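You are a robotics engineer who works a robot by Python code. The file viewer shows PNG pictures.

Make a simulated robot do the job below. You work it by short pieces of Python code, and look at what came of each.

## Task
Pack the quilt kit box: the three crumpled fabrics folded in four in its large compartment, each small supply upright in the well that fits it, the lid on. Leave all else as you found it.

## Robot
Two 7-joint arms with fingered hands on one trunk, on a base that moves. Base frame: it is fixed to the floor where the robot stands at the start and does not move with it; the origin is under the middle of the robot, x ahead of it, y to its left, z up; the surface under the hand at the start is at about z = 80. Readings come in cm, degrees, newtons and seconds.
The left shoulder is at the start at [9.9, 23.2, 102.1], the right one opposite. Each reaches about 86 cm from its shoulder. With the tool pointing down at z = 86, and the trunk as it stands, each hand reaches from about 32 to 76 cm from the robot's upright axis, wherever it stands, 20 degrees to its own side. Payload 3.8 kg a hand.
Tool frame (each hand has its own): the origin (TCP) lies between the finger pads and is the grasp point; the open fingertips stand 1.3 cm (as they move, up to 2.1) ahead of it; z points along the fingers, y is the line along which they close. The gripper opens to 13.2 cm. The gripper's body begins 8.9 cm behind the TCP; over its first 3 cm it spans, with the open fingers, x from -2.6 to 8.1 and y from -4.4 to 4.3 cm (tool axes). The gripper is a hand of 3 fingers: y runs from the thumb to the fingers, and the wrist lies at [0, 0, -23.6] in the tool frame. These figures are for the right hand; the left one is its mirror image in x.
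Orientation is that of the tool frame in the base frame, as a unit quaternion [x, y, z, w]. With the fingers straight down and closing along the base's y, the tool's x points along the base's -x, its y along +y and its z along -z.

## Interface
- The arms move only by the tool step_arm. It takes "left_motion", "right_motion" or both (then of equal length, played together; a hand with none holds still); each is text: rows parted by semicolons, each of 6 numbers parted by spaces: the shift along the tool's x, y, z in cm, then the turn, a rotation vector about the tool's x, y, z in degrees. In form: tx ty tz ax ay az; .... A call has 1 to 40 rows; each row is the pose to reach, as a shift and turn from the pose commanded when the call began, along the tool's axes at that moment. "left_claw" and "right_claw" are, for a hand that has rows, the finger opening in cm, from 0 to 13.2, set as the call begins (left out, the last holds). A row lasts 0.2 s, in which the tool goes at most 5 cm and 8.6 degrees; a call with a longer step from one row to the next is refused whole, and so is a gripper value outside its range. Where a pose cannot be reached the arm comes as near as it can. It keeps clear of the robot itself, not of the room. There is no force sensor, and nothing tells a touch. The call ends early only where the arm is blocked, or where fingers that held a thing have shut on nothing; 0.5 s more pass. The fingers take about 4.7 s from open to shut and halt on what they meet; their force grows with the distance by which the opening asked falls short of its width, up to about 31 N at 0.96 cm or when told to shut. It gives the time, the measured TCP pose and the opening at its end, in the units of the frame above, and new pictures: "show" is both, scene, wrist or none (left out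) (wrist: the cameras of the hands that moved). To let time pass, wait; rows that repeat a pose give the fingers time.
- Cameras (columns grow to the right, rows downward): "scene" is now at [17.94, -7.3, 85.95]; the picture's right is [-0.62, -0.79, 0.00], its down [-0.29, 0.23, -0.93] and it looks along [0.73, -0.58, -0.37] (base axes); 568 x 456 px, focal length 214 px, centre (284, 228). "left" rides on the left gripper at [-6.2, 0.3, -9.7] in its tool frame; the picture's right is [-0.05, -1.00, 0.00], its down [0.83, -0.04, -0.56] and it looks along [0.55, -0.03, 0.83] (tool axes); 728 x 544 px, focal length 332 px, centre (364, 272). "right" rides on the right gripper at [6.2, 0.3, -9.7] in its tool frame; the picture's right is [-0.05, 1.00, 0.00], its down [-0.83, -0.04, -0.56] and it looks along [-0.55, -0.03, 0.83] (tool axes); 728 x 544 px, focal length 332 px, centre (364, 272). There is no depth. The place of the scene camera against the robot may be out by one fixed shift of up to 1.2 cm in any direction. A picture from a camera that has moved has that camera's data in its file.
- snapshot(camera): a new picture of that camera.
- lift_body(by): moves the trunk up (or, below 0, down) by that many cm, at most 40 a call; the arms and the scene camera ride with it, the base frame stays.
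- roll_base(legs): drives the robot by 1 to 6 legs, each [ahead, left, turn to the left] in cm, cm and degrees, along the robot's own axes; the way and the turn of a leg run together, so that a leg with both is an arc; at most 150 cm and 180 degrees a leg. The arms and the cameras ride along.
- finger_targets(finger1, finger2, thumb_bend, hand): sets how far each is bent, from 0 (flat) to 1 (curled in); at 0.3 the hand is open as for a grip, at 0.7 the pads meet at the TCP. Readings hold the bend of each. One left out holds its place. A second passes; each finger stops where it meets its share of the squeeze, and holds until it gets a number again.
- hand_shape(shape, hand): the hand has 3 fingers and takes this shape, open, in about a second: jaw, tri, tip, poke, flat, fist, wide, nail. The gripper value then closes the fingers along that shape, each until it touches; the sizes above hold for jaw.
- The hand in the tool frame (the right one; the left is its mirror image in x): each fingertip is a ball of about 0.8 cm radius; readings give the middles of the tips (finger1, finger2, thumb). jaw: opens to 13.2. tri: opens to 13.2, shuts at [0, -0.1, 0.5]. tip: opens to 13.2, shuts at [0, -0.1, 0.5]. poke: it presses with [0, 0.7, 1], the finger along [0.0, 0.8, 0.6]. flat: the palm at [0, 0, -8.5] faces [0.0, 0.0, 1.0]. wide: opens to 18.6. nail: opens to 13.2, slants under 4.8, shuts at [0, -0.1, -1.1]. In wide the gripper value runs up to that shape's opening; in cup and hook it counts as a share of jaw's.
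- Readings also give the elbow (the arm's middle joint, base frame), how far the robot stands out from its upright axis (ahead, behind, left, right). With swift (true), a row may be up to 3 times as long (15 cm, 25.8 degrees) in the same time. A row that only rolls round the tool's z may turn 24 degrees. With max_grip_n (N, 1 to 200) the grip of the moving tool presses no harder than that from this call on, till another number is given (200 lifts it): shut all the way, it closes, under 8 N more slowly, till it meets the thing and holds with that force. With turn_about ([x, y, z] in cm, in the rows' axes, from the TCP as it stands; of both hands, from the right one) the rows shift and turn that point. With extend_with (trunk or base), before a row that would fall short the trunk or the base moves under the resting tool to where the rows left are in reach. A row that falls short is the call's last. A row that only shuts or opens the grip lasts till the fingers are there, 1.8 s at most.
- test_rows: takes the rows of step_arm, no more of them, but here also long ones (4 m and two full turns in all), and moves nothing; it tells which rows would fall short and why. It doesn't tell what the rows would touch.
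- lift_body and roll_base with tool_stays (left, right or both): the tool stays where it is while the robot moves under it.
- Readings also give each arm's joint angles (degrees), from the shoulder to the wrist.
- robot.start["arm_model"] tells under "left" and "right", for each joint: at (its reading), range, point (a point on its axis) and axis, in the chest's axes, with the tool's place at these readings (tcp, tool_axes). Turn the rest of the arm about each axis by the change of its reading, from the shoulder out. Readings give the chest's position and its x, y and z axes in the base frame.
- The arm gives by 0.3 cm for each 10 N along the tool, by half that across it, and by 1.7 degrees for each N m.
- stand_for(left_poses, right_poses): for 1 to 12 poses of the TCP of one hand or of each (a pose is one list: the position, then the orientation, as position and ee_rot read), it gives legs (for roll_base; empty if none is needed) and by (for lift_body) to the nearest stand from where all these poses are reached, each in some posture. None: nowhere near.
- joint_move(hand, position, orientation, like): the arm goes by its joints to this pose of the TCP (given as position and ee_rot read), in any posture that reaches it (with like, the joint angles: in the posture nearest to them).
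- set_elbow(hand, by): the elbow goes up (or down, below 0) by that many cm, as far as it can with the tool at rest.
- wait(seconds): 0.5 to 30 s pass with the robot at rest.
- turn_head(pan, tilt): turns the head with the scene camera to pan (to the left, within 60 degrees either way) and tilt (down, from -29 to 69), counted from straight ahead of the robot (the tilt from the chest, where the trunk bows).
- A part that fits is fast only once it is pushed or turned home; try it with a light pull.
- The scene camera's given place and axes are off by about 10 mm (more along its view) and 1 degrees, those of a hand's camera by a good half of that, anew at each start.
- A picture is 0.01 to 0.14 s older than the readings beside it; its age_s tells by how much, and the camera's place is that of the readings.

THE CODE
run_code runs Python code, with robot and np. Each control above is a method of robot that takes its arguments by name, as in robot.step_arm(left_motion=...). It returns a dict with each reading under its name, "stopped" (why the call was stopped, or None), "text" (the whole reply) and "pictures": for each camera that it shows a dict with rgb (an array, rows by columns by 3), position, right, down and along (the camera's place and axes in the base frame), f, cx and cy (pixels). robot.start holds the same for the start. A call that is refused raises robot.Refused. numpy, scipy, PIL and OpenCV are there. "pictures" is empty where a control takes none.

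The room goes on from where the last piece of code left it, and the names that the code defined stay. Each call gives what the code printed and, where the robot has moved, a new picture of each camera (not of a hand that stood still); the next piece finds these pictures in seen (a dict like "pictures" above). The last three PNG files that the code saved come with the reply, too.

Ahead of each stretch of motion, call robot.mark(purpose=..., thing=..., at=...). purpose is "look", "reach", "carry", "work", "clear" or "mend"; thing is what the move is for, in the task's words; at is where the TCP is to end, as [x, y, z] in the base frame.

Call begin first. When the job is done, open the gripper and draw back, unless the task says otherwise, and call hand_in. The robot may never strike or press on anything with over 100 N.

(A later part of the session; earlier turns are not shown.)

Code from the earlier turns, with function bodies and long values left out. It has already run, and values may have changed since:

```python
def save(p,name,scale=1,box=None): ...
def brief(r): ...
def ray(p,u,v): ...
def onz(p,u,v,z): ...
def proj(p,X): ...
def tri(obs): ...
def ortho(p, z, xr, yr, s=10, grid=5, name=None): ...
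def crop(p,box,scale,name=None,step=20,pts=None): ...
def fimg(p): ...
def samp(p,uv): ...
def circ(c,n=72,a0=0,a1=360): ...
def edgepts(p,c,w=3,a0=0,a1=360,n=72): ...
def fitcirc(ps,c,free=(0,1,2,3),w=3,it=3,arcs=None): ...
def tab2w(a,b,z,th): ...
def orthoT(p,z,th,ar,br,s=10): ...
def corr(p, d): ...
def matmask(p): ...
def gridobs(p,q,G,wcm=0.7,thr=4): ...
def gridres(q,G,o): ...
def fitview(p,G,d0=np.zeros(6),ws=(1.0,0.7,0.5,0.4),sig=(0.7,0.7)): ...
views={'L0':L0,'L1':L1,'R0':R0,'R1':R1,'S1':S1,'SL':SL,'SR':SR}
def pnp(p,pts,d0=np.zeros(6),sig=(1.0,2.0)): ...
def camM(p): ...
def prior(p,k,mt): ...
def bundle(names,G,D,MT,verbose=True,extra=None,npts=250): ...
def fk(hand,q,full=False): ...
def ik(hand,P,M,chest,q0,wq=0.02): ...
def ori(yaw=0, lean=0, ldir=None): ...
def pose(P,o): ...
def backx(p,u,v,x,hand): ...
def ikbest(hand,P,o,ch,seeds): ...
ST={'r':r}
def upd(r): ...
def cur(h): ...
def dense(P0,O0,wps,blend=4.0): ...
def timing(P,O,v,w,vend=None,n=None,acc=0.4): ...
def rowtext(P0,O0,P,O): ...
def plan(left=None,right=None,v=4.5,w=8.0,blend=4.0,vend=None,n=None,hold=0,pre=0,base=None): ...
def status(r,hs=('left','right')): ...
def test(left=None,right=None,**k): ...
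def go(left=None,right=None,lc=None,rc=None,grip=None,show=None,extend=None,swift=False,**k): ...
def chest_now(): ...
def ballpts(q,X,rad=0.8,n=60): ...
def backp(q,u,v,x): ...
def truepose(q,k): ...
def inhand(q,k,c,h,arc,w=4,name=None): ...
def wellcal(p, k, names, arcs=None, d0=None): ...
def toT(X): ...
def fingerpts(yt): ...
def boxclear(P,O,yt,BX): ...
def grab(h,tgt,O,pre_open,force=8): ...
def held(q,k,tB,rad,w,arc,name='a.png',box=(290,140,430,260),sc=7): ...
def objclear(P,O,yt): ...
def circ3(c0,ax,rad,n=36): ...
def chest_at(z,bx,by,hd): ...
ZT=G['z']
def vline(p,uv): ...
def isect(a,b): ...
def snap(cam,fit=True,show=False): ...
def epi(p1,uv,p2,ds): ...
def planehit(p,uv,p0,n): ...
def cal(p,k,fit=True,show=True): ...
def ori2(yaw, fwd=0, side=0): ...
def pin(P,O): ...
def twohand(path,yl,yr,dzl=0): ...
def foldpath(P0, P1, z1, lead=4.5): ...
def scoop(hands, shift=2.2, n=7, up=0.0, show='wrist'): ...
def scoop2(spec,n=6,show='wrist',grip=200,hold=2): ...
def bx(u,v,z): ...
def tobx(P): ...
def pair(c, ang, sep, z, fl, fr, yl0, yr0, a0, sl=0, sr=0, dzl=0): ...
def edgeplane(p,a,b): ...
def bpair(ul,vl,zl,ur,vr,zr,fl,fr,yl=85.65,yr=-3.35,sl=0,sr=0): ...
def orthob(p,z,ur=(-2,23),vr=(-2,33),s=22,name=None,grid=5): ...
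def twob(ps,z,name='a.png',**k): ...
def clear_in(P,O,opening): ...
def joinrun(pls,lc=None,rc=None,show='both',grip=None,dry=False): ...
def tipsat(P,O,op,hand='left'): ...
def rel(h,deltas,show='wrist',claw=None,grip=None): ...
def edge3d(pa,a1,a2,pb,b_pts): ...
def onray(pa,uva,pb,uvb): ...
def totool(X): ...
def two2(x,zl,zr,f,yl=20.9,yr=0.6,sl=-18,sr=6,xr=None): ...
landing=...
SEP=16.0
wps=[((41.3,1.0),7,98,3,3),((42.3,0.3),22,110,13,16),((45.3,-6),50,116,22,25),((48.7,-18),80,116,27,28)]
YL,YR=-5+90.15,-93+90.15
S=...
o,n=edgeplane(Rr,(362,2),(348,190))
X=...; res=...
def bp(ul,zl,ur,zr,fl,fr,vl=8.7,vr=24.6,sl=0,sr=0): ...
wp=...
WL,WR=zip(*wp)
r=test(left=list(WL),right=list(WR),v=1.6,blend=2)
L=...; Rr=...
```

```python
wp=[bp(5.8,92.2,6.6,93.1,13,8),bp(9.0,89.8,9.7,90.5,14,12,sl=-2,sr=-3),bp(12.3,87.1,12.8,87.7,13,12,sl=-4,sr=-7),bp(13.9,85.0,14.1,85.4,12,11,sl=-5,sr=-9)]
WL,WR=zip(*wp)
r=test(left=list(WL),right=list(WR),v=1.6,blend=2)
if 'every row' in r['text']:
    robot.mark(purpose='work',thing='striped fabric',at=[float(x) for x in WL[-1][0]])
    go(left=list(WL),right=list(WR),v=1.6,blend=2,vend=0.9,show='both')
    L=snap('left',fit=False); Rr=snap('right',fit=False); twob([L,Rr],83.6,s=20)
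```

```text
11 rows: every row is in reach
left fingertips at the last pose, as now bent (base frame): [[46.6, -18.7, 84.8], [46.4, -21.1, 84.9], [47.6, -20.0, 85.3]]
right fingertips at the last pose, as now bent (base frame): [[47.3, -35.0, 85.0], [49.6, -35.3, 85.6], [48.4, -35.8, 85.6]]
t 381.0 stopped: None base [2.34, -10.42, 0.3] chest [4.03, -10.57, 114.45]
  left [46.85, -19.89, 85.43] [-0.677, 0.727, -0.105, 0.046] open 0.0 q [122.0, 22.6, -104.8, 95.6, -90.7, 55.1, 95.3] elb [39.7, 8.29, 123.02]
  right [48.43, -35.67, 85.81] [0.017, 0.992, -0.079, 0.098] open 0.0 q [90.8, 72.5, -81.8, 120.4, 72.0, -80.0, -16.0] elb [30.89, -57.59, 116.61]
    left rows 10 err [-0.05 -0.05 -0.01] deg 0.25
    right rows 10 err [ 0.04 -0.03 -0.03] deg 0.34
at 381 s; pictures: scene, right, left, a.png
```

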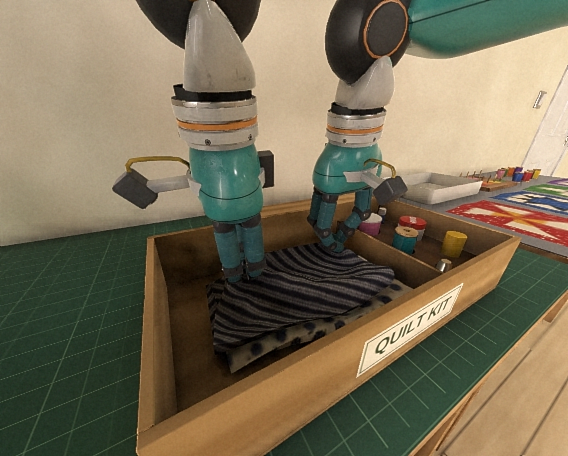

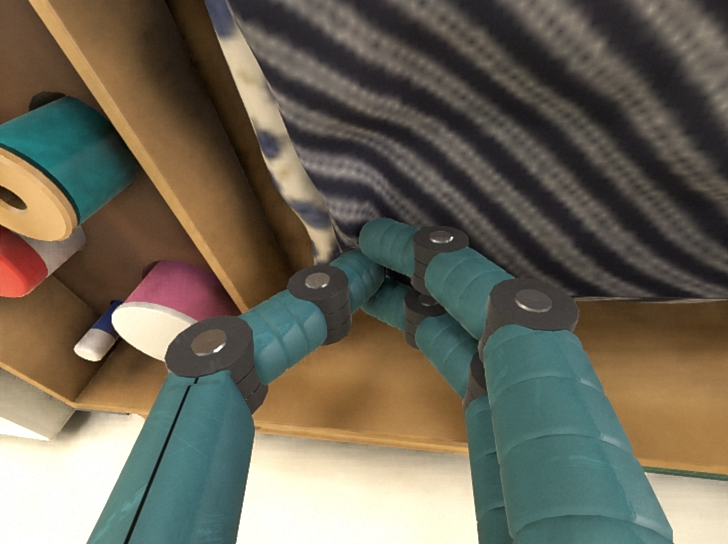

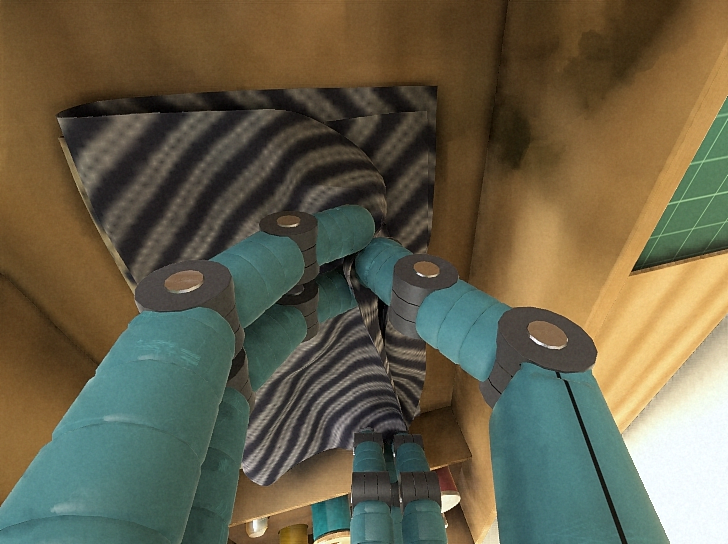

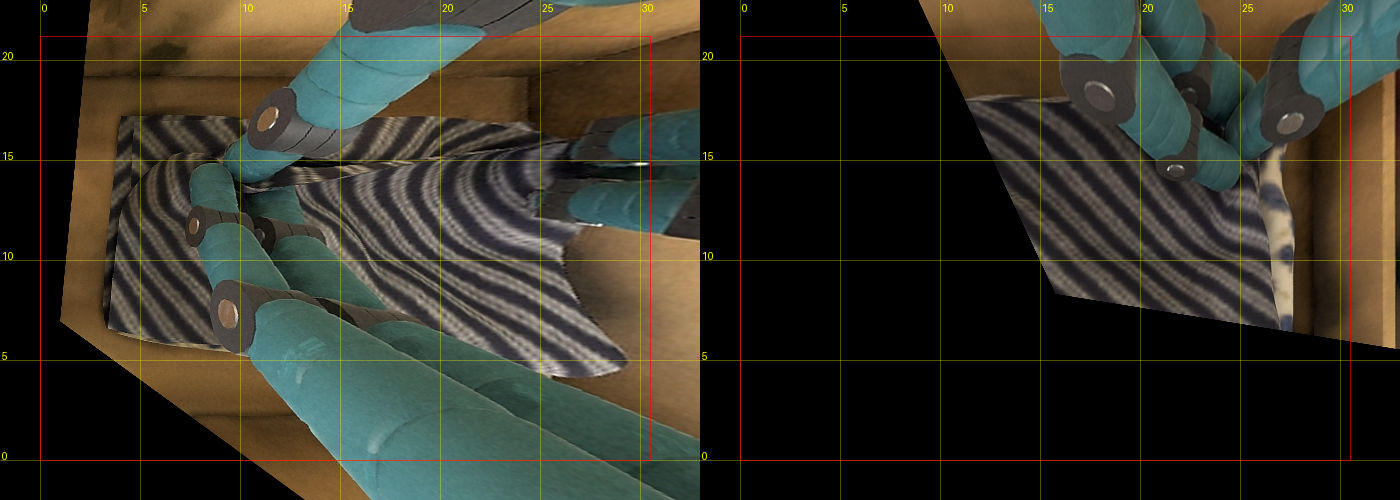

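```python
wp=[bp(15.0,84.9,14.5,85.4,12,11,sl=-5,sr=-9,vl=8.5),bp(16.2,85.7,14.9,86.4,15,11,sl=-5,sr=-9,vl=8.1,vr=24.5),bp(16.6,89,15,89.5,15,11,sl=-4,sr=-8,vl=7.7),bp(14,98,13.5,98,8,6,vl=7)]
for a,b in wp: print(clear_in(*a,2.6)['far'],clear_in(*b,2.2)['div'])
WL,WR=zip(*wp)
robot.mark(purpose='clear',thing='striped fabric',at=[float(x) for x in WL[-1][0]])
pl=plan(left=list(WL[:1]),right=list(WR[:1]),v=0.3,n=4)
pl2=plan(left=list(WL[1:]),right=list(WR[1:]),v=2.2,blend=2,base={'left':WL[0],'right':WR[0]})
r=joinrun([pl,pl2],dry=True)
if 'every row' in r['text']:
    joinrun([pl,pl2],lc=2.6,rc=2.2)
    L=snap('left',fit=False); Rr=snap('right',fit=False); S=snap('scene'); twob([L,Rr],84,s=20); crop(S,(190,220,440,390),5,'b.png',step=20)
```

```text
1.88 3.05
1.17 3.69
2.09 5.57
10.36 12.98
14 every row is in reach
left fingertips at the last pose, as now bent (base frame): [[46.7, -17.0, 97.9], [46.5, -19.3, 97.9], [47.7, -18.3, 98.2]]
right fingertips at the last pose, as now bent (base frame): [[46.7, -35.0, 97.9], [49.1, -35.4, 98.2], [47.8, -35.9, 98.2]]
t 384.2 stopped: None base [2.35, -10.42, 0.3] chest [4.02, -10.58, 114.48]
  left [46.98, -18.2, 98.47] [-0.663, 0.746, -0.046, 0.05] open 2.61 q [131.1, 28.8, -95.3, 91.9, -72.2, 72.0, 79.0] elb [37.8, 10.2, 129.39]
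  right [47.85, -35.82, 98.52] [0.042, 0.998, 0.003, 0.05] open 2.18 q [99.7, 82.0, -71.1, 117.1, 97.3, -85.7, -26.6] elb [27.41, -59.69, 122.02]
    left rows 14 err [ 0.09 -0.03  0.02]
    right rows 14 err [ 0.02 -0.07  0.07]
at 384 s; pictures: scene, right, left, a.png, b.png
```

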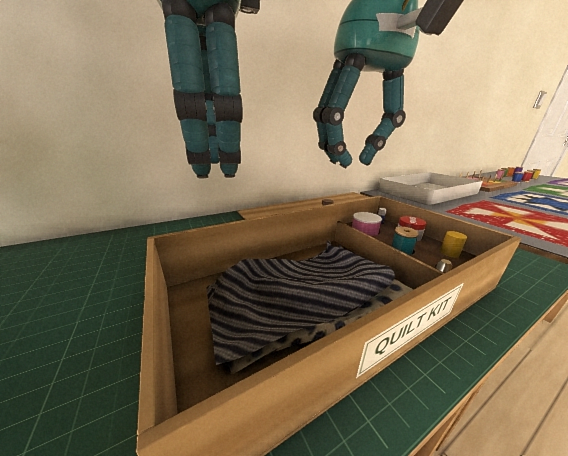

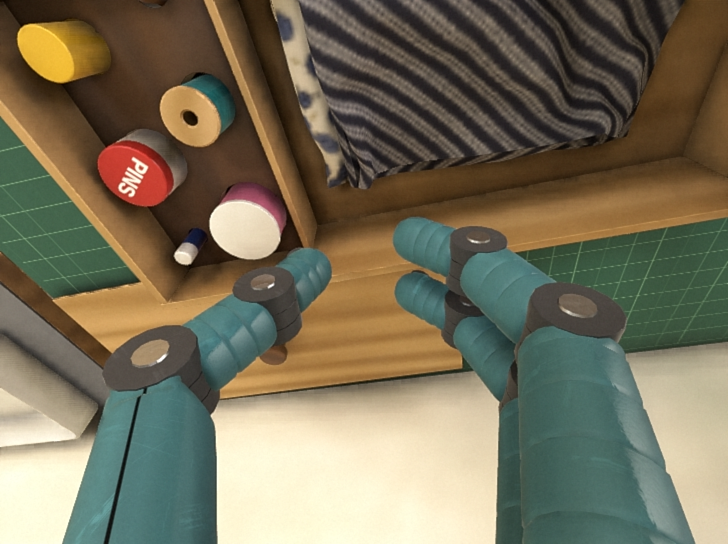

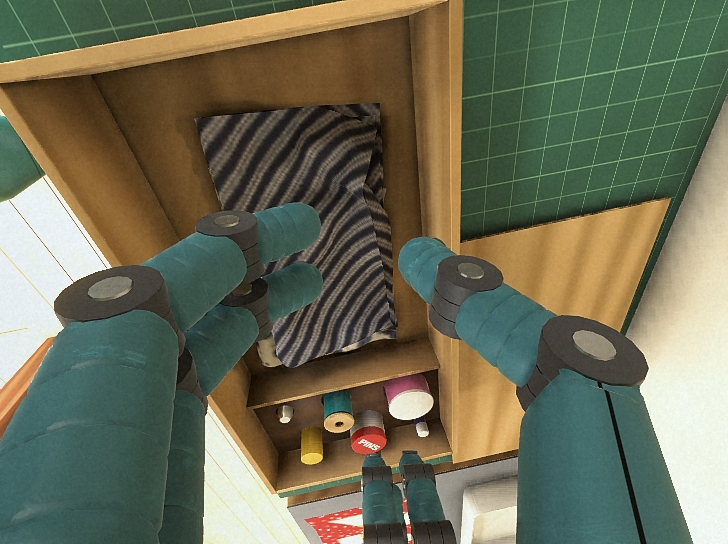

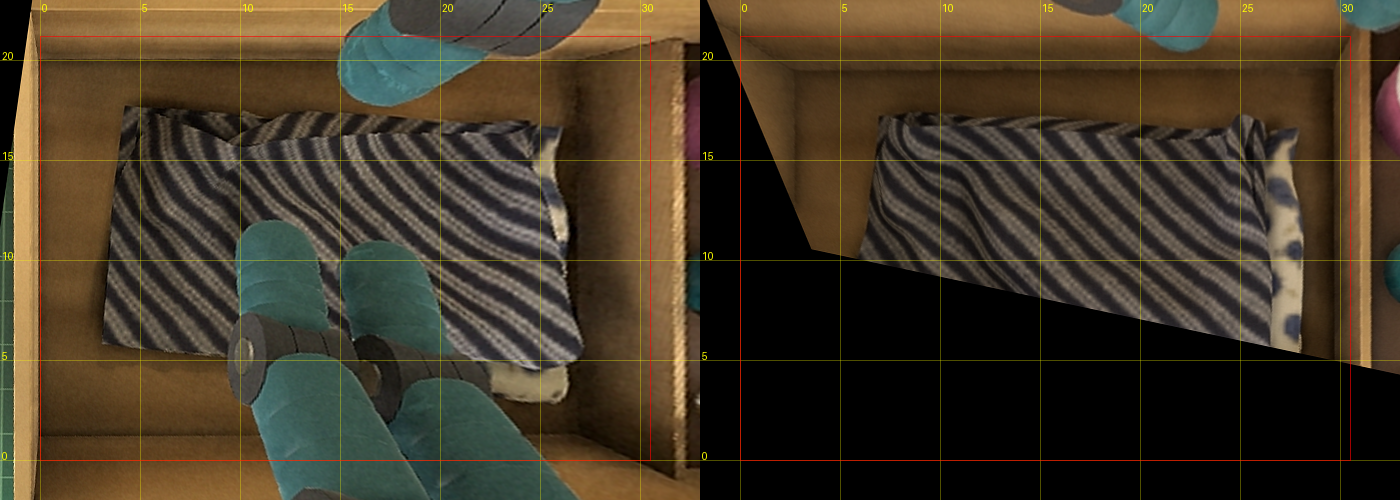

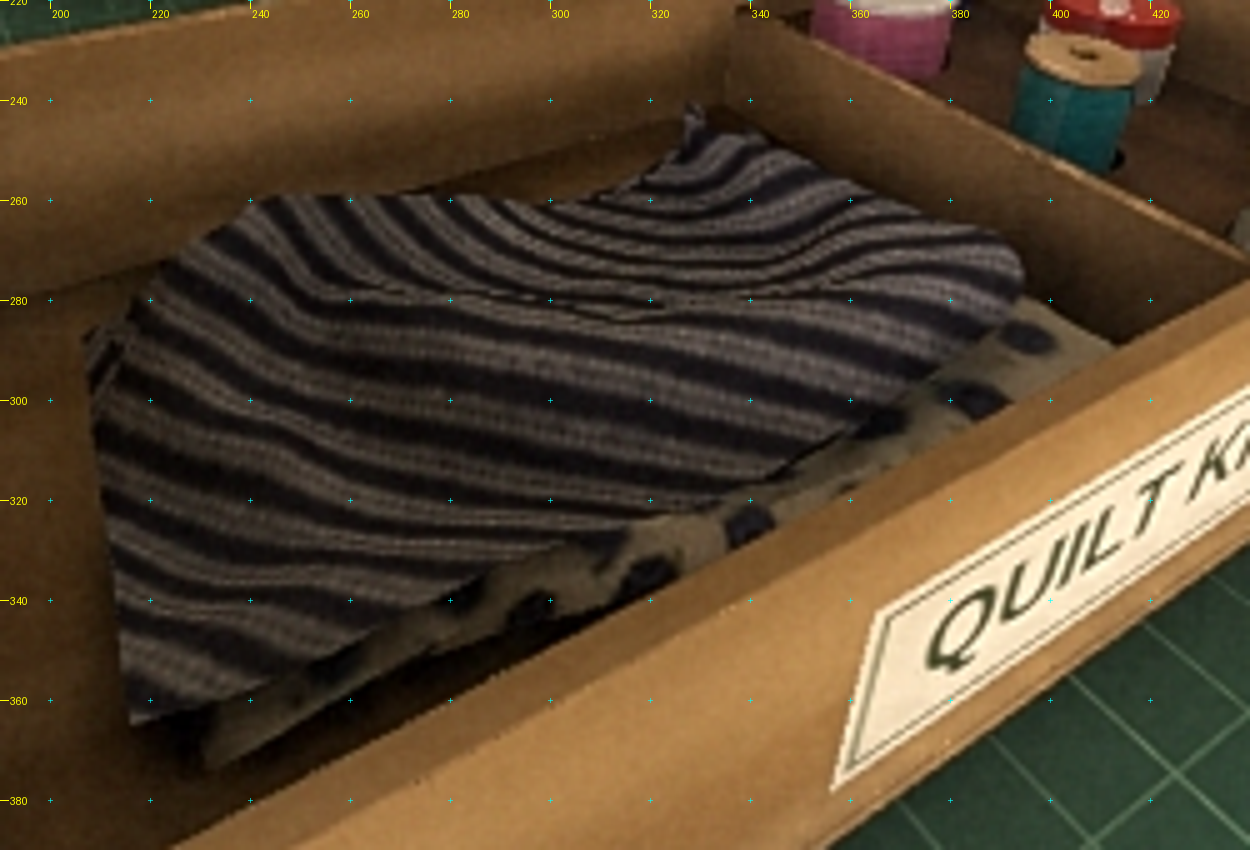

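```python
for a,b in [((394,272),(290,365)),((216,364),(195,118)),((329,241),(395,338)),((240,260),(368,170))]:
    X,res=tri([(S,*a),(L,*b)]); print('packet',tobx(X),res)
ortho(views['Lo2'],ZT+1,(48,80),(24,52),s=30,name='a.png'); ortho(views['Lo1'],ZT+1,(48,80),(24,52),s=30,name='b.png')
print(views['Lo1']['position'],views['Lo2']['position'])
for k,p in views.items():
    try:
        pts=np.array([[53,36,81],[60,30,81],[62,40,84],[72,45,81]]); uv=proj(p,pts); zc=(pts-np.array(p['position']))@np.array(p['along'])
        ok=(zc>0)&(uv[:,0]>0)&(uv[:,0]<p['rgb'].shape[1])&(uv[:,1]>0)&(uv[:,1]<p['rgb'].shape[0])
        if ok.sum()>=2: print(k,np.array(p['position']).round(),ok,uv.round().tolist())
    except Exception as e: print(k,e)
```

```text
packet [ 5.56 26.14 84.67] [array([-1. ,  0.8]), array([-0.1,  1.7])]
packet [ 5.57  3.29 83.  ] [array([-1.7,  0.9]), array([1. , 2.3])]
packet [16.48 24.88 84.66] [array([ 1.1, -1.1]), array([-0.2, -2.7])]
packet [16.13  8.64 85.47] [array([-4.4,  2.1]), array([0.9, 9.3])]
[ 55.38   8.89 113.91] [ 52.14  14.13 134.25]
S1 [ 22.  -0. 105.] [ True  True  True  True] [[86.0, 260.0], [141.0, 239.0], [95.0, 222.0], [110.0, 214.0]]
SL [ 20.   7. 105.] [ True  True  True  True] [[261.0, 225.0], [299.0, 220.0], [271.0, 198.0], [278.0, 193.0]]
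Lo1 [ 55.   9. 114.] [ True  True  True False] [[155.0, 248.0], [173.0, 166.0], [51.0, 178.0], [-21.0, 86.0]]
Lo2 [ 52.  14. 134.] [ True  True  True  True] [[153.0, 179.0], [211.0, 149.0], [132.0, 98.0], [126.0, 20.0]]
at 384 s; pictures: a.png, b.png
```

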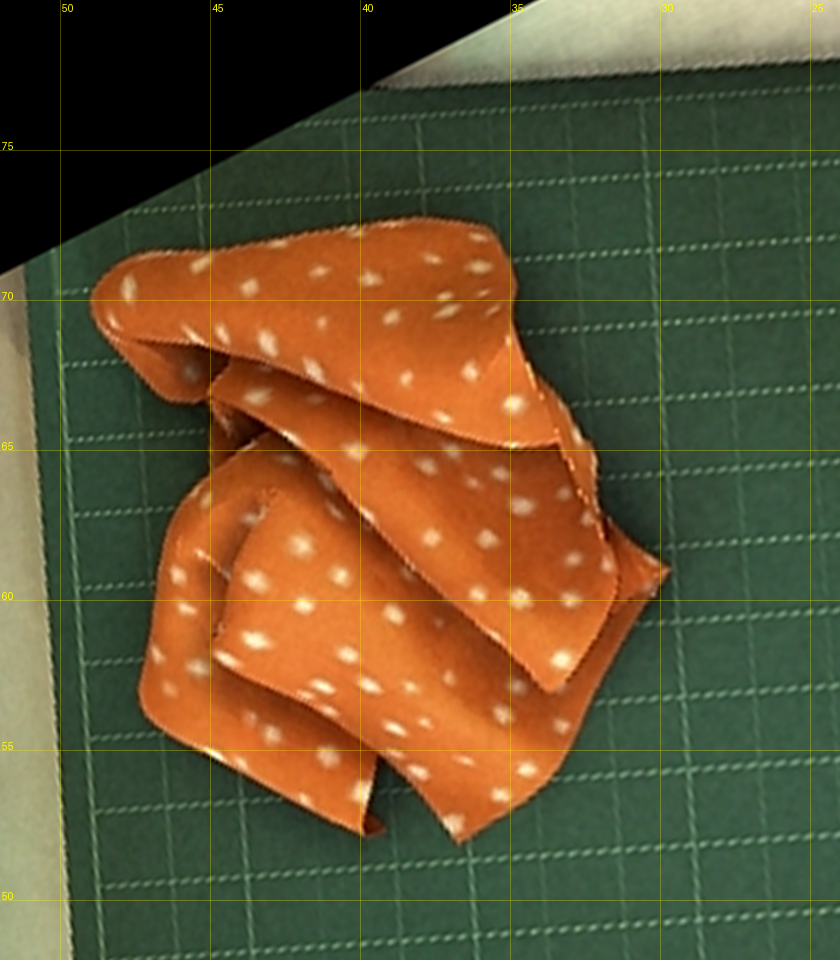

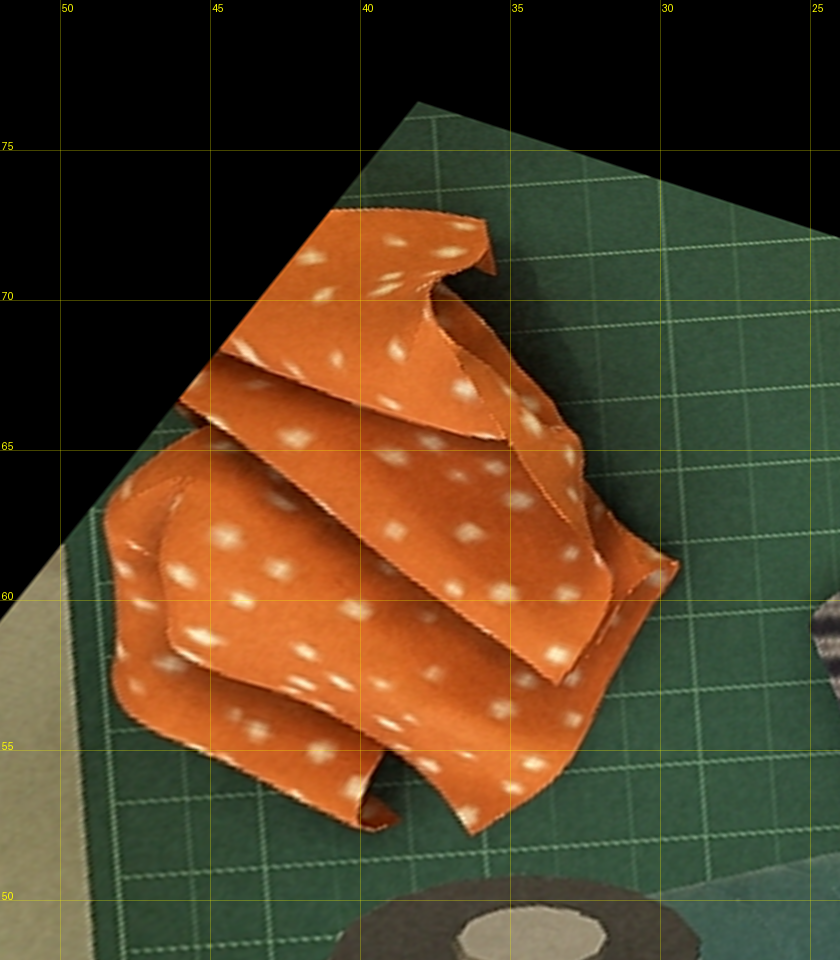

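```python
crop(views['Lo1'],(0,130,190,280),6,'a.png',step=20); crop(views['SL'],(240,180,320,235),14,'b.png',step=10); crop(views['S1'],(55,195,165,270),10,'c.png',step=10)
print(tri([(views['Lo1'],154,255),(views['Lo2'],144,183)]), tri([(views['Lo1'],133,258),(views['Lo2'],123,174)]))
```

```text
(array([52.13, 37.32, 80.02]), [array([0.3, 0.3]), array([ 0. , -0.3])]) (array([52.38, 40.5 , 79.39]), [array([0.5, 0.6]), array([ 0. , -0.6])])
at 384 s; pictures: a.png, b.png, c.png
```

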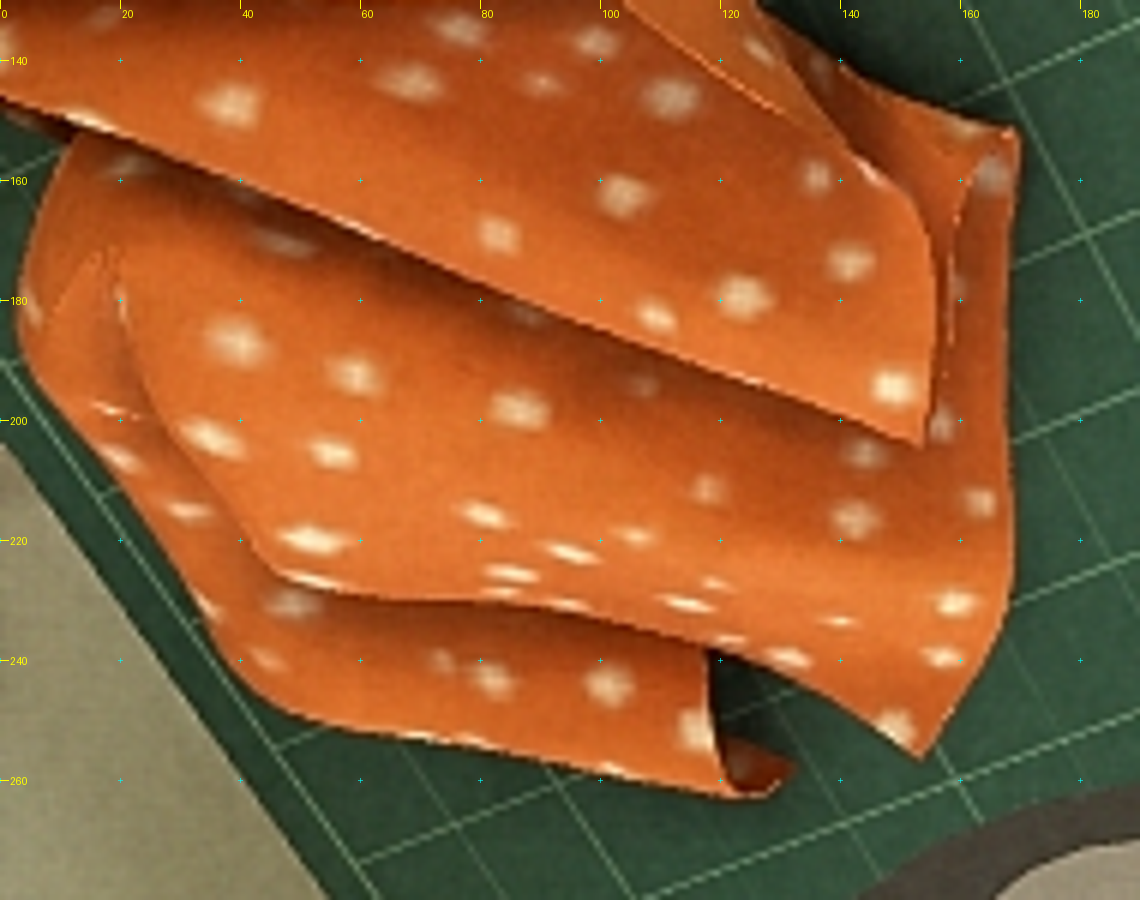

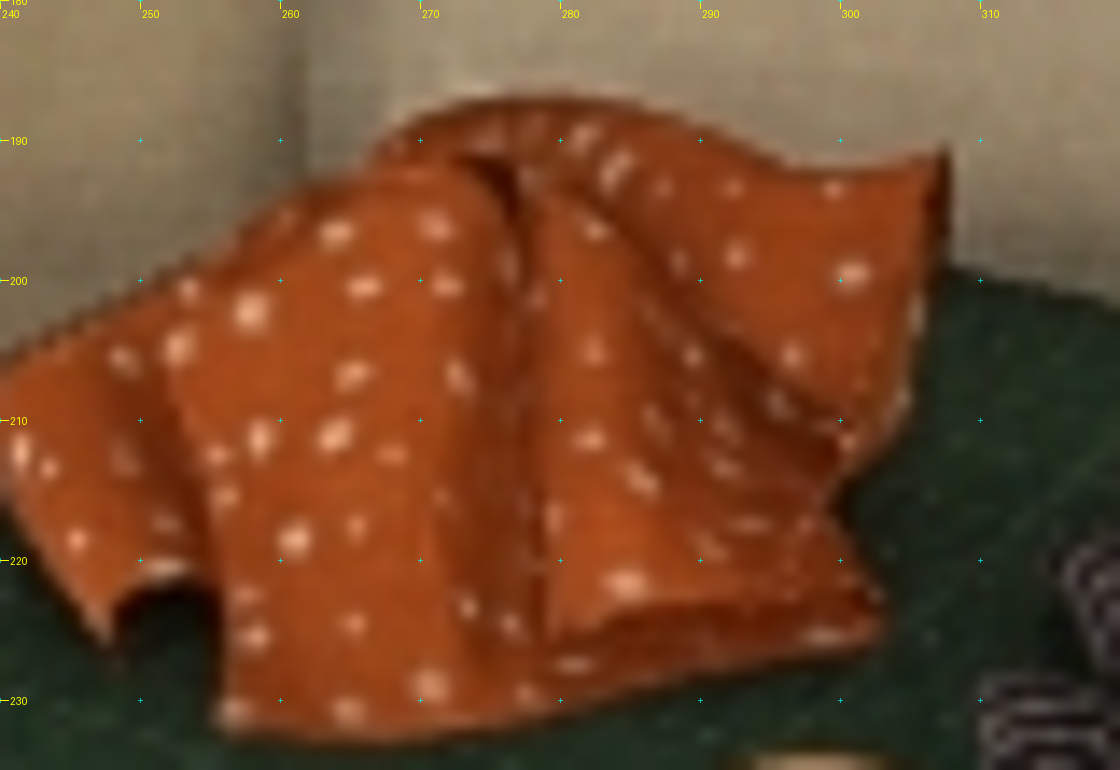

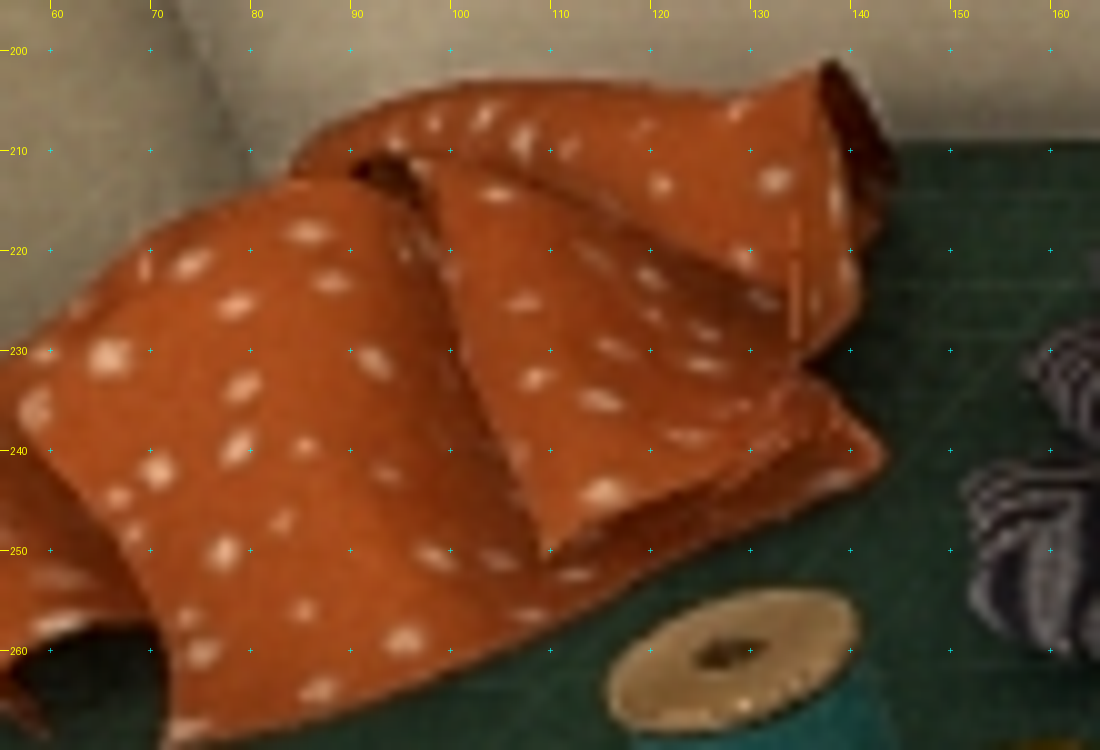

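```python
ch=chest_now(); q=np.array(ST['r']['left_joint angles'])
for P_,yaw in (([49,5,98],30),([52,25,95],-25),([54,35.5,88],-58),([54.6,36.5,81.3],-58),([54.6,36.5,81.3],-75),([54.6,36.5,81.3],-90)):
    q,e,pts=ik('left',P_,ori2(yaw,0,0).as_matrix(),ch,q); print(P_,yaw,q.round(),round(e,2),pts[3].round(1),pts[4].round(1))
wl=[([49,3,98],ori2(30,3,0)),([52,25,95],ori2(-28,0,0)),([53.8,35.3,87.5],ori2(-60,0,0))]
r=test(left=wl,v=4)
```

```text
[49, 5, 98] 30 [120.  64. -94. 107. -72.  78.   4.] 0.0 [ 33.5  30.  127. ] [ 40.3  22.8 125.9]
[52, 25, 95] -25 [110.  84. -96.  98. -75.  78. -81.] 0.0 [ 26.   38.8 124.1] [ 35.5  35.9 122.8]
[54, 35.5, 88] -58 [  98.   84.  -96.   81.  -75.   71. -134.] 0.0 [ 25.8  39.8 120.6] [ 35.5  40.3 118.3]
[54.6, 36.5, 81.3] -58 [  91.   79.  -97.   75.  -74.   64. -137.] 0.0 [ 27.6  39.1 117.5] [ 36.8  40.1 113.9]
[54.6, 36.5, 81.3] -75 [  90.   79.  -96.   75.  -75.   64. -153.] 0.0 [ 27.5  39.1 117.3] [ 36.8  40.1 113.8]
[54.6, 36.5, 81.3] -90 [  90.   79.  -95.   75.  -75.   64. -168.] 0.0 [ 27.4  39.2 117.2] [ 36.8  40.2 113.7]
20 rows: every row is in reach
left fingertips at the last pose, as now bent (base frame): [[56.0, 35.4, 87.2], [54.8, 37.4, 87.2], [51.7, 34.3, 87.3]]
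at 384 s; pictures: scene
```

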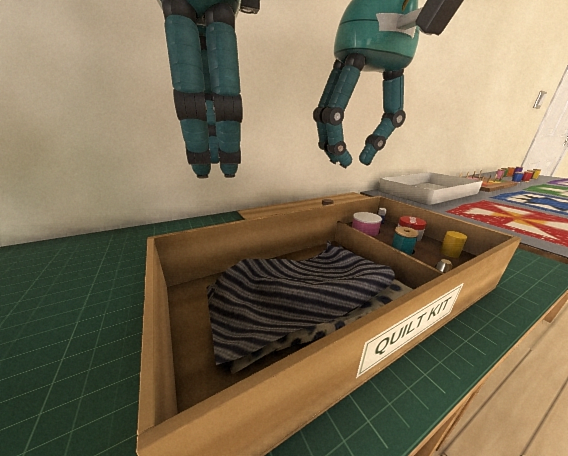

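```python
robot.mark(purpose='reach',thing='orange dotted fabric',at=[53.8,35.3,87.5])
r=upd(robot.turn_head(pan=40,tilt=14))
go(left=wl,v=4,vend=1.3,lc=3.2,show='both')
L=snap('left',show=True); S=snap('scene',show=True); uv=proj(S,[54,36,82]); crop(S,(int(uv[0])-50,int(uv[1])-45,int(uv[0])+60,int(uv[1])+25),10,'b.png',step=10)
landing(L,'L','left',(48,63),(29,44),'a.png',s=50)
```

```text
t 390.2 stopped: None base [2.35, -10.42, 0.3] chest [4.04, -10.57, 114.47]
  left [53.68, 35.38, 87.73] [0.501, 0.866, 0.001, 0.0] open 3.16 q [96.5, 84.6, -94.2, 82.3, -76.0, 71.1, -134.6] elb [25.52, 40.08, 120.3]
    left rows 19 err [-0.12  0.08  0.23] deg 0.15
cal L dev [-0.06  0.12 -0.12 -0.24 -0.08 -0.17] n 620 res 0.27 
cal S dev [ 0.    0.02  0.04 -0.08  0.01 -0.06] n 1114 res 0.15 
left off [ 0.13 -0.    0.15] [[56.51, 35.59, 87.32], [55.26, 37.65, 87.42], [51.71, 34.13, 87.44]]
at 390 s; pictures: scene, left, b.png, a.png
```

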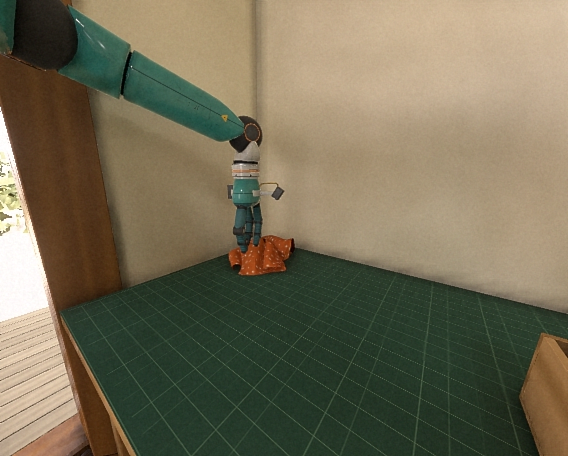

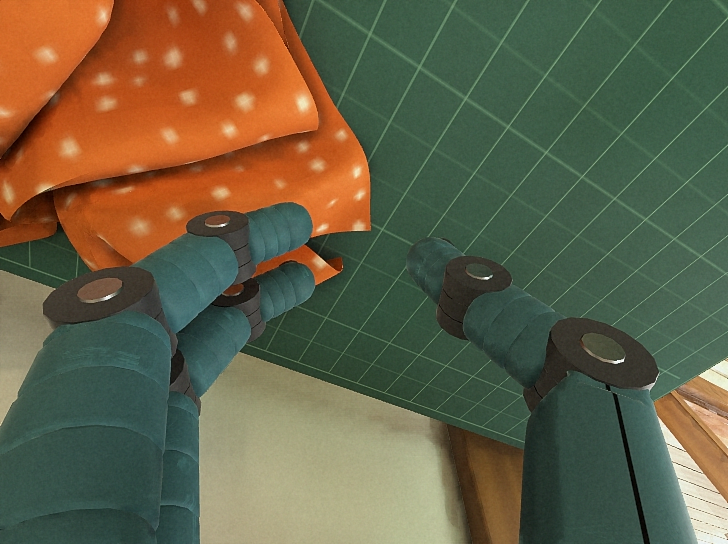

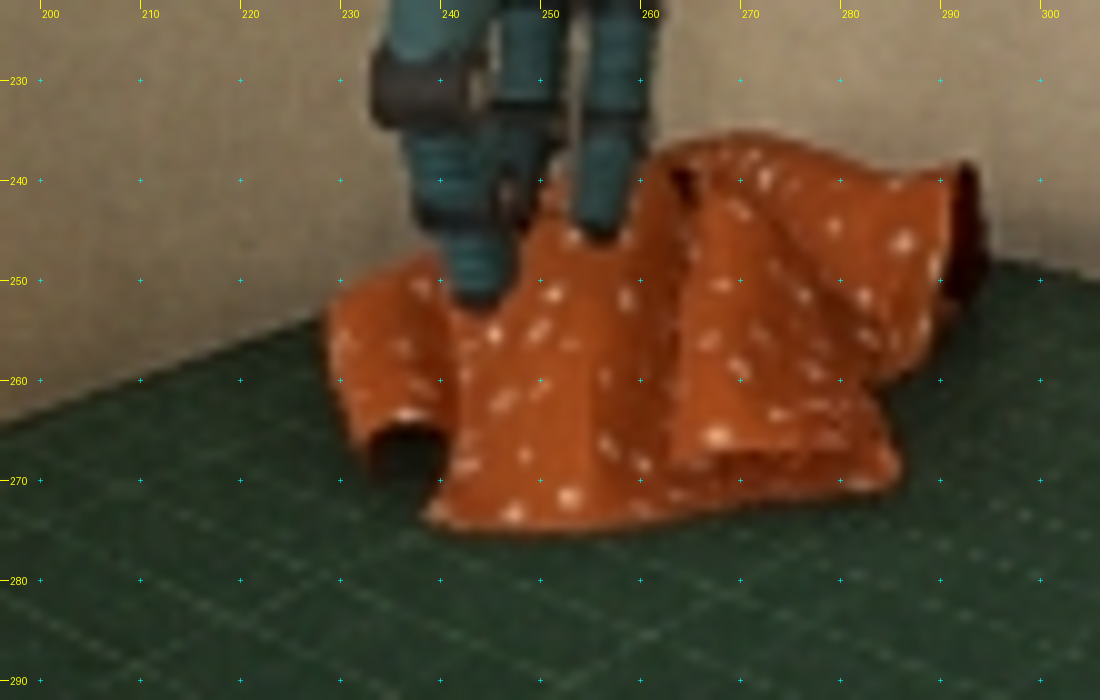

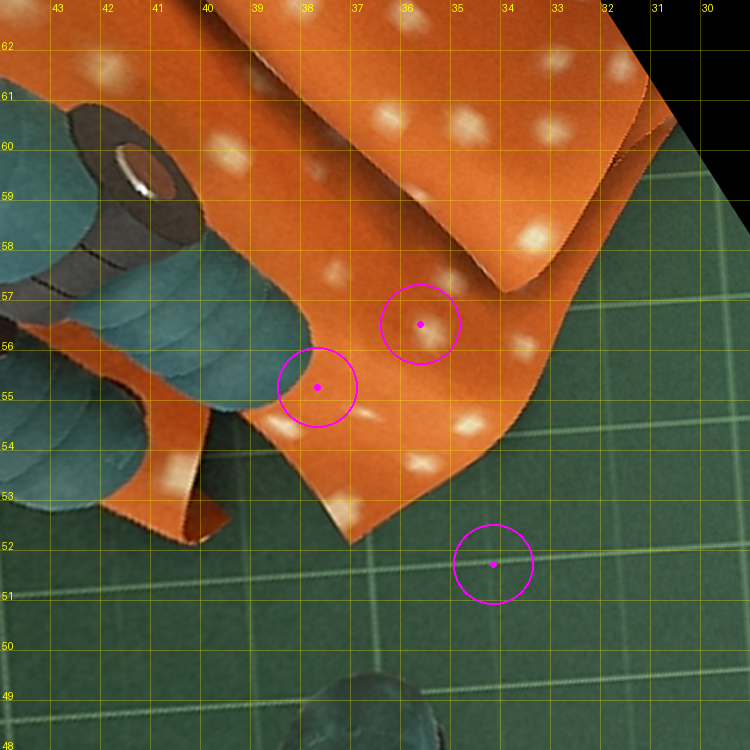

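```python
OO=ori2(-55,0,0); Pg=np.array([55.2,36.55,81.05])
robot.mark(purpose='reach',thing='orange dotted fabric',at=[float(x) for x in Pg])
go(left=[(Pg+[0,0,3.5],OO),(Pg,OO)],v=1.8,blend=1.5,vend=0.7,show='both'); print(ST['r']['left_fingertips'])
L=snap('left'); landing(L,'L','left',(48,63),(29,44),'a.png',s=50)
```

```text
t 391.8 stopped: None base [2.35, -10.43, 0.3] chest [4.02, -10.63, 114.37]
  left [55.19, 36.55, 81.24] [0.462, 0.887, 0.002, -0.001] open 3.2 q [91.4, 78.0, -97.4, 73.3, -74.1, 63.8, -134.1] elb [28.1, 38.7, 117.21]
    left rows 6 err [-0.01  0.    0.19] deg 0.26
[[-1.17, 2.44, 0.56], [1.24, 2.39, 0.46], [-0.03, -2.44, 0.43]]
left off [ 0.14 -0.06  0.23] [[58.0, 36.94, 80.91], [56.57, 38.88, 81.02], [53.35, 35.06, 81.03]]
at 392 s; pictures: scene, left, a.png
```

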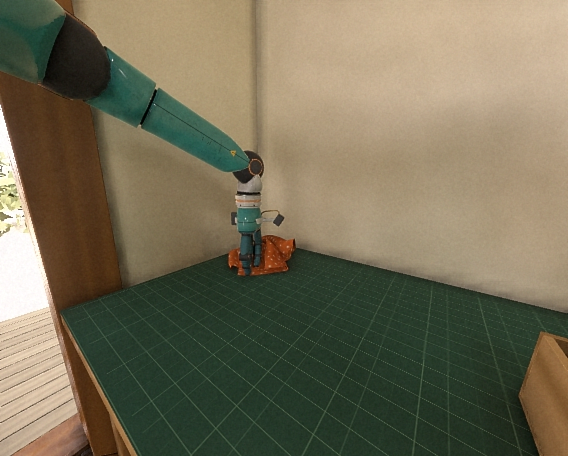

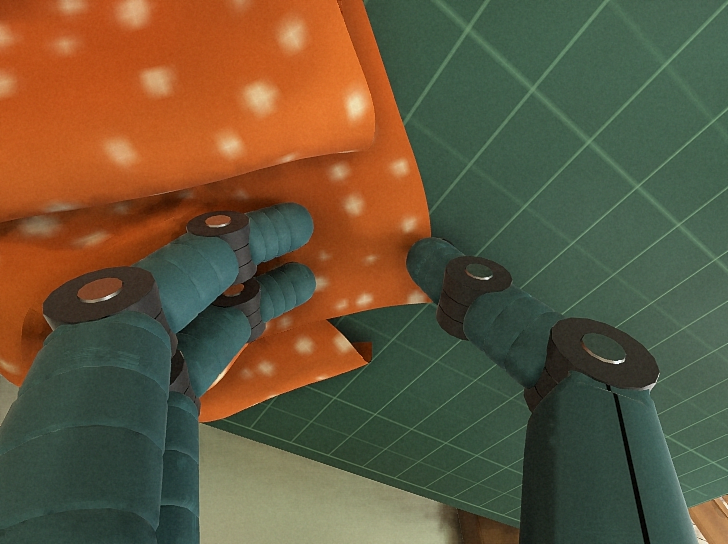

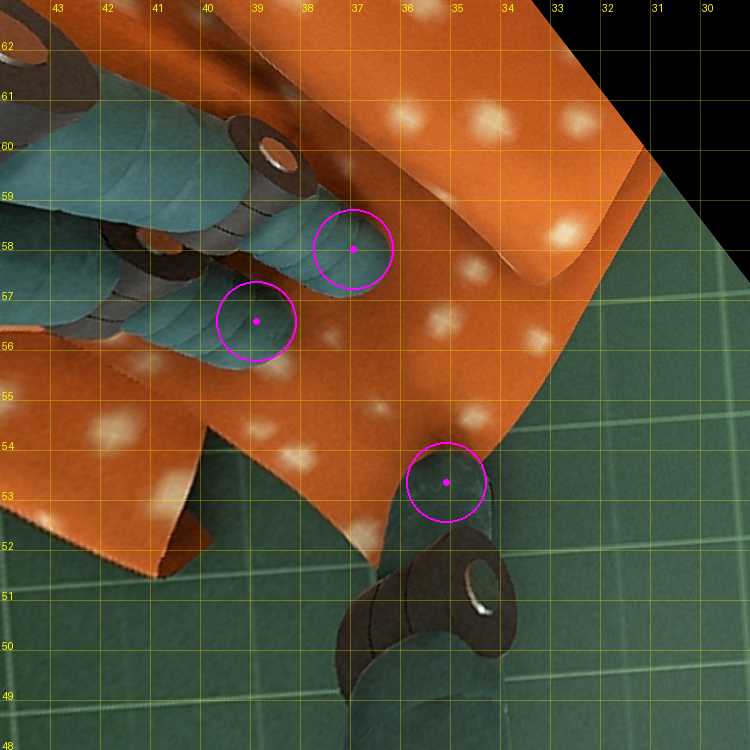

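```python
r=scoop2({'left':(0.4,0.03)},n=6,show='wrist')
crop(r['pictures']['left'],(250,150,500,380),4,'a.png',step=0)
robot.mark(purpose='carry',thing='orange dotted fabric',at=[54.5,35.5,87])
go(left=[([55.3,36.5,84],OO),([54.5,35.5,87],OO)],v=1.8,blend=1.5,show='both'); print(ST['r']['left_fingertips'])
```

```text
t 395.6 stopped: None base [2.35, -10.42, 0.3] chest [4.03, -10.62, 114.36]
  left [55.49, 36.79, 81.3] [0.462, 0.887, 0.002, -0.001] open 0.0 q [91.4, 77.5, -97.2, 71.9, -73.8, 64.3, -135.0] elb [28.29, 38.61, 117.09]
[[-1.16, 0.45, 0.46], [1.18, 0.57, 0.43], [-0.01, -0.49, 0.39]]
t 397.1 stopped: None base [2.35, -10.42, 0.3] chest [4.07, -10.58, 114.36]
  left [54.45, 35.51, 86.82] [0.462, 0.887, -0.001, -0.003] open 0.0 q [96.6, 82.7, -95.4, 79.3, -74.8, 70.5, -131.1] elb [26.51, 39.61, 119.8]
    left rows 5 err [-0.05  0.01 -0.18] deg 0.36
[[-1.16, 0.45, 0.46], [1.22, 0.42, 0.4], [-0.01, -0.49, 0.39]]
at 397 s; pictures: scene, left, a.png
```

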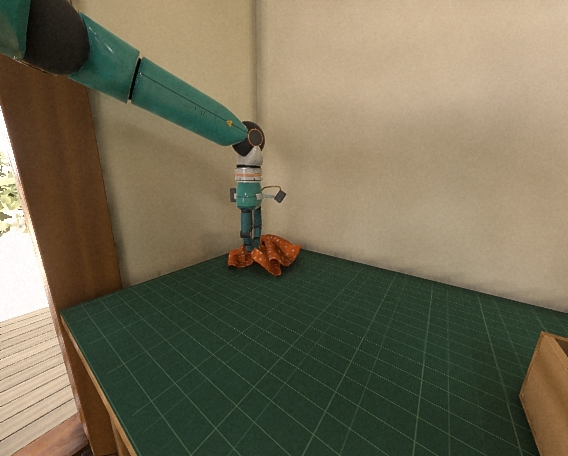

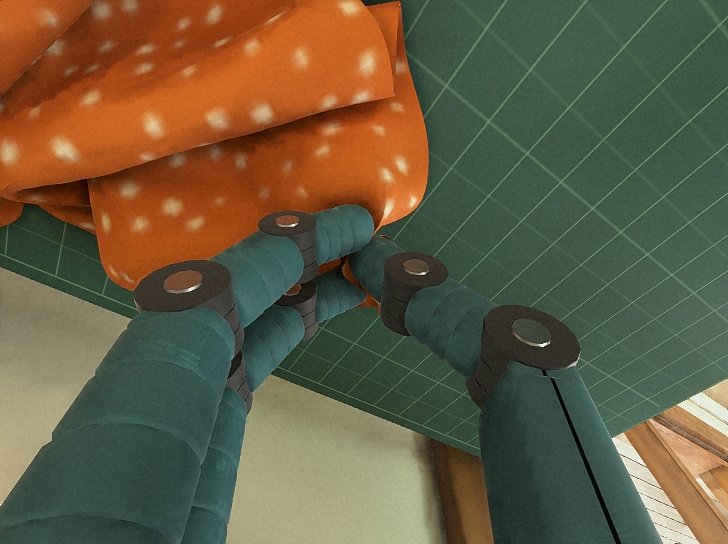

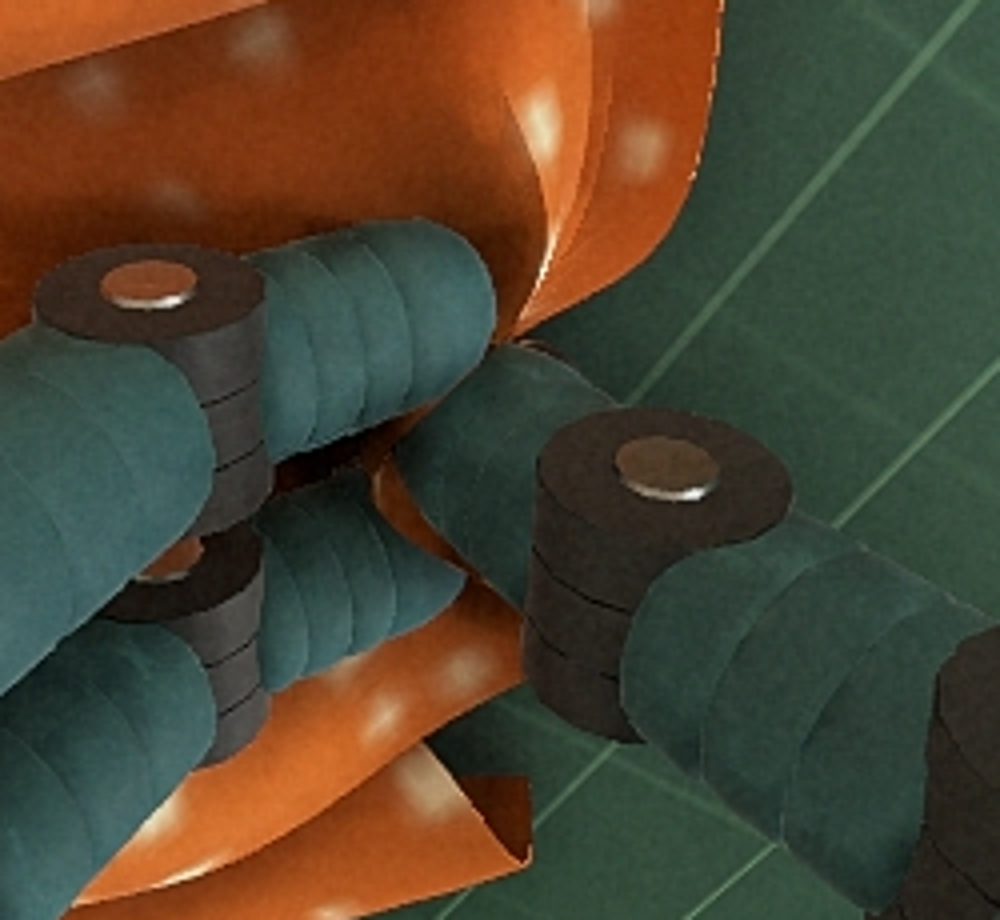

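```python
wl=[([54,28,99],ori2(-30,6,0)),([53,20,115],ori2(25,22,0)),([52,15,128],ori2(95,33,0))]
wr=[([47.5,-28,103],ori(-35,15,90)),([49,-6,106],ori(-90,62,90))]
r=test(left=wl,right=wr,v=3.0,w=8)
if 'every row' in r['text']:
    robot.mark(purpose='carry',thing='orange dotted fabric',at=[52,15,128])
    go(left=wl,right=wr,v=3.0,w=8,vend=1.0,rc=2.9,show='both'); print(ST['r']['left_fingertips'])
```

```text
23 rows: every row is in reach
left fingertips at the last pose, as now bent (base frame): [[51.8, 16.3, 127.3], [52.0, 13.9, 127.5], [52.6, 15.2, 127.9]]
right fingertips at the last pose, as now bent (base frame): [[50.8, -5.0, 106.9], [50.8, -6.1, 104.7], [46.9, -5.6, 105.8]]
t 402.2 stopped: None base [2.35, -10.42, 0.3] chest [4.0, -10.57, 114.54]
  left [51.94, 15.15, 128.06] [0.709, -0.644, 0.212, -0.192] open 0.0 q [144.3, 83.3, -82.3, 101.5, -78.0, 93.2, 55.3] elb [22.4, 35.9, 134.3]
  right [48.93, -5.91, 106.03] [0.604, 0.607, 0.365, -0.365] open 2.77 q [94.7, 62.5, -68.5, 108.5, 129.4, -35.3, 47.6] elb [34.79, -53.2, 117.01]
    left rows 22 err [-0.06  0.15  0.06] deg 0.58
    right rows 22 err [-0.07  0.09  0.03] deg 0.29
[[-1.22, 0.48, 0.57], [1.15, 0.23, 0.44], [0.0, -0.27, 0.41]]
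at 402 s; pictures: scene, right, left
```

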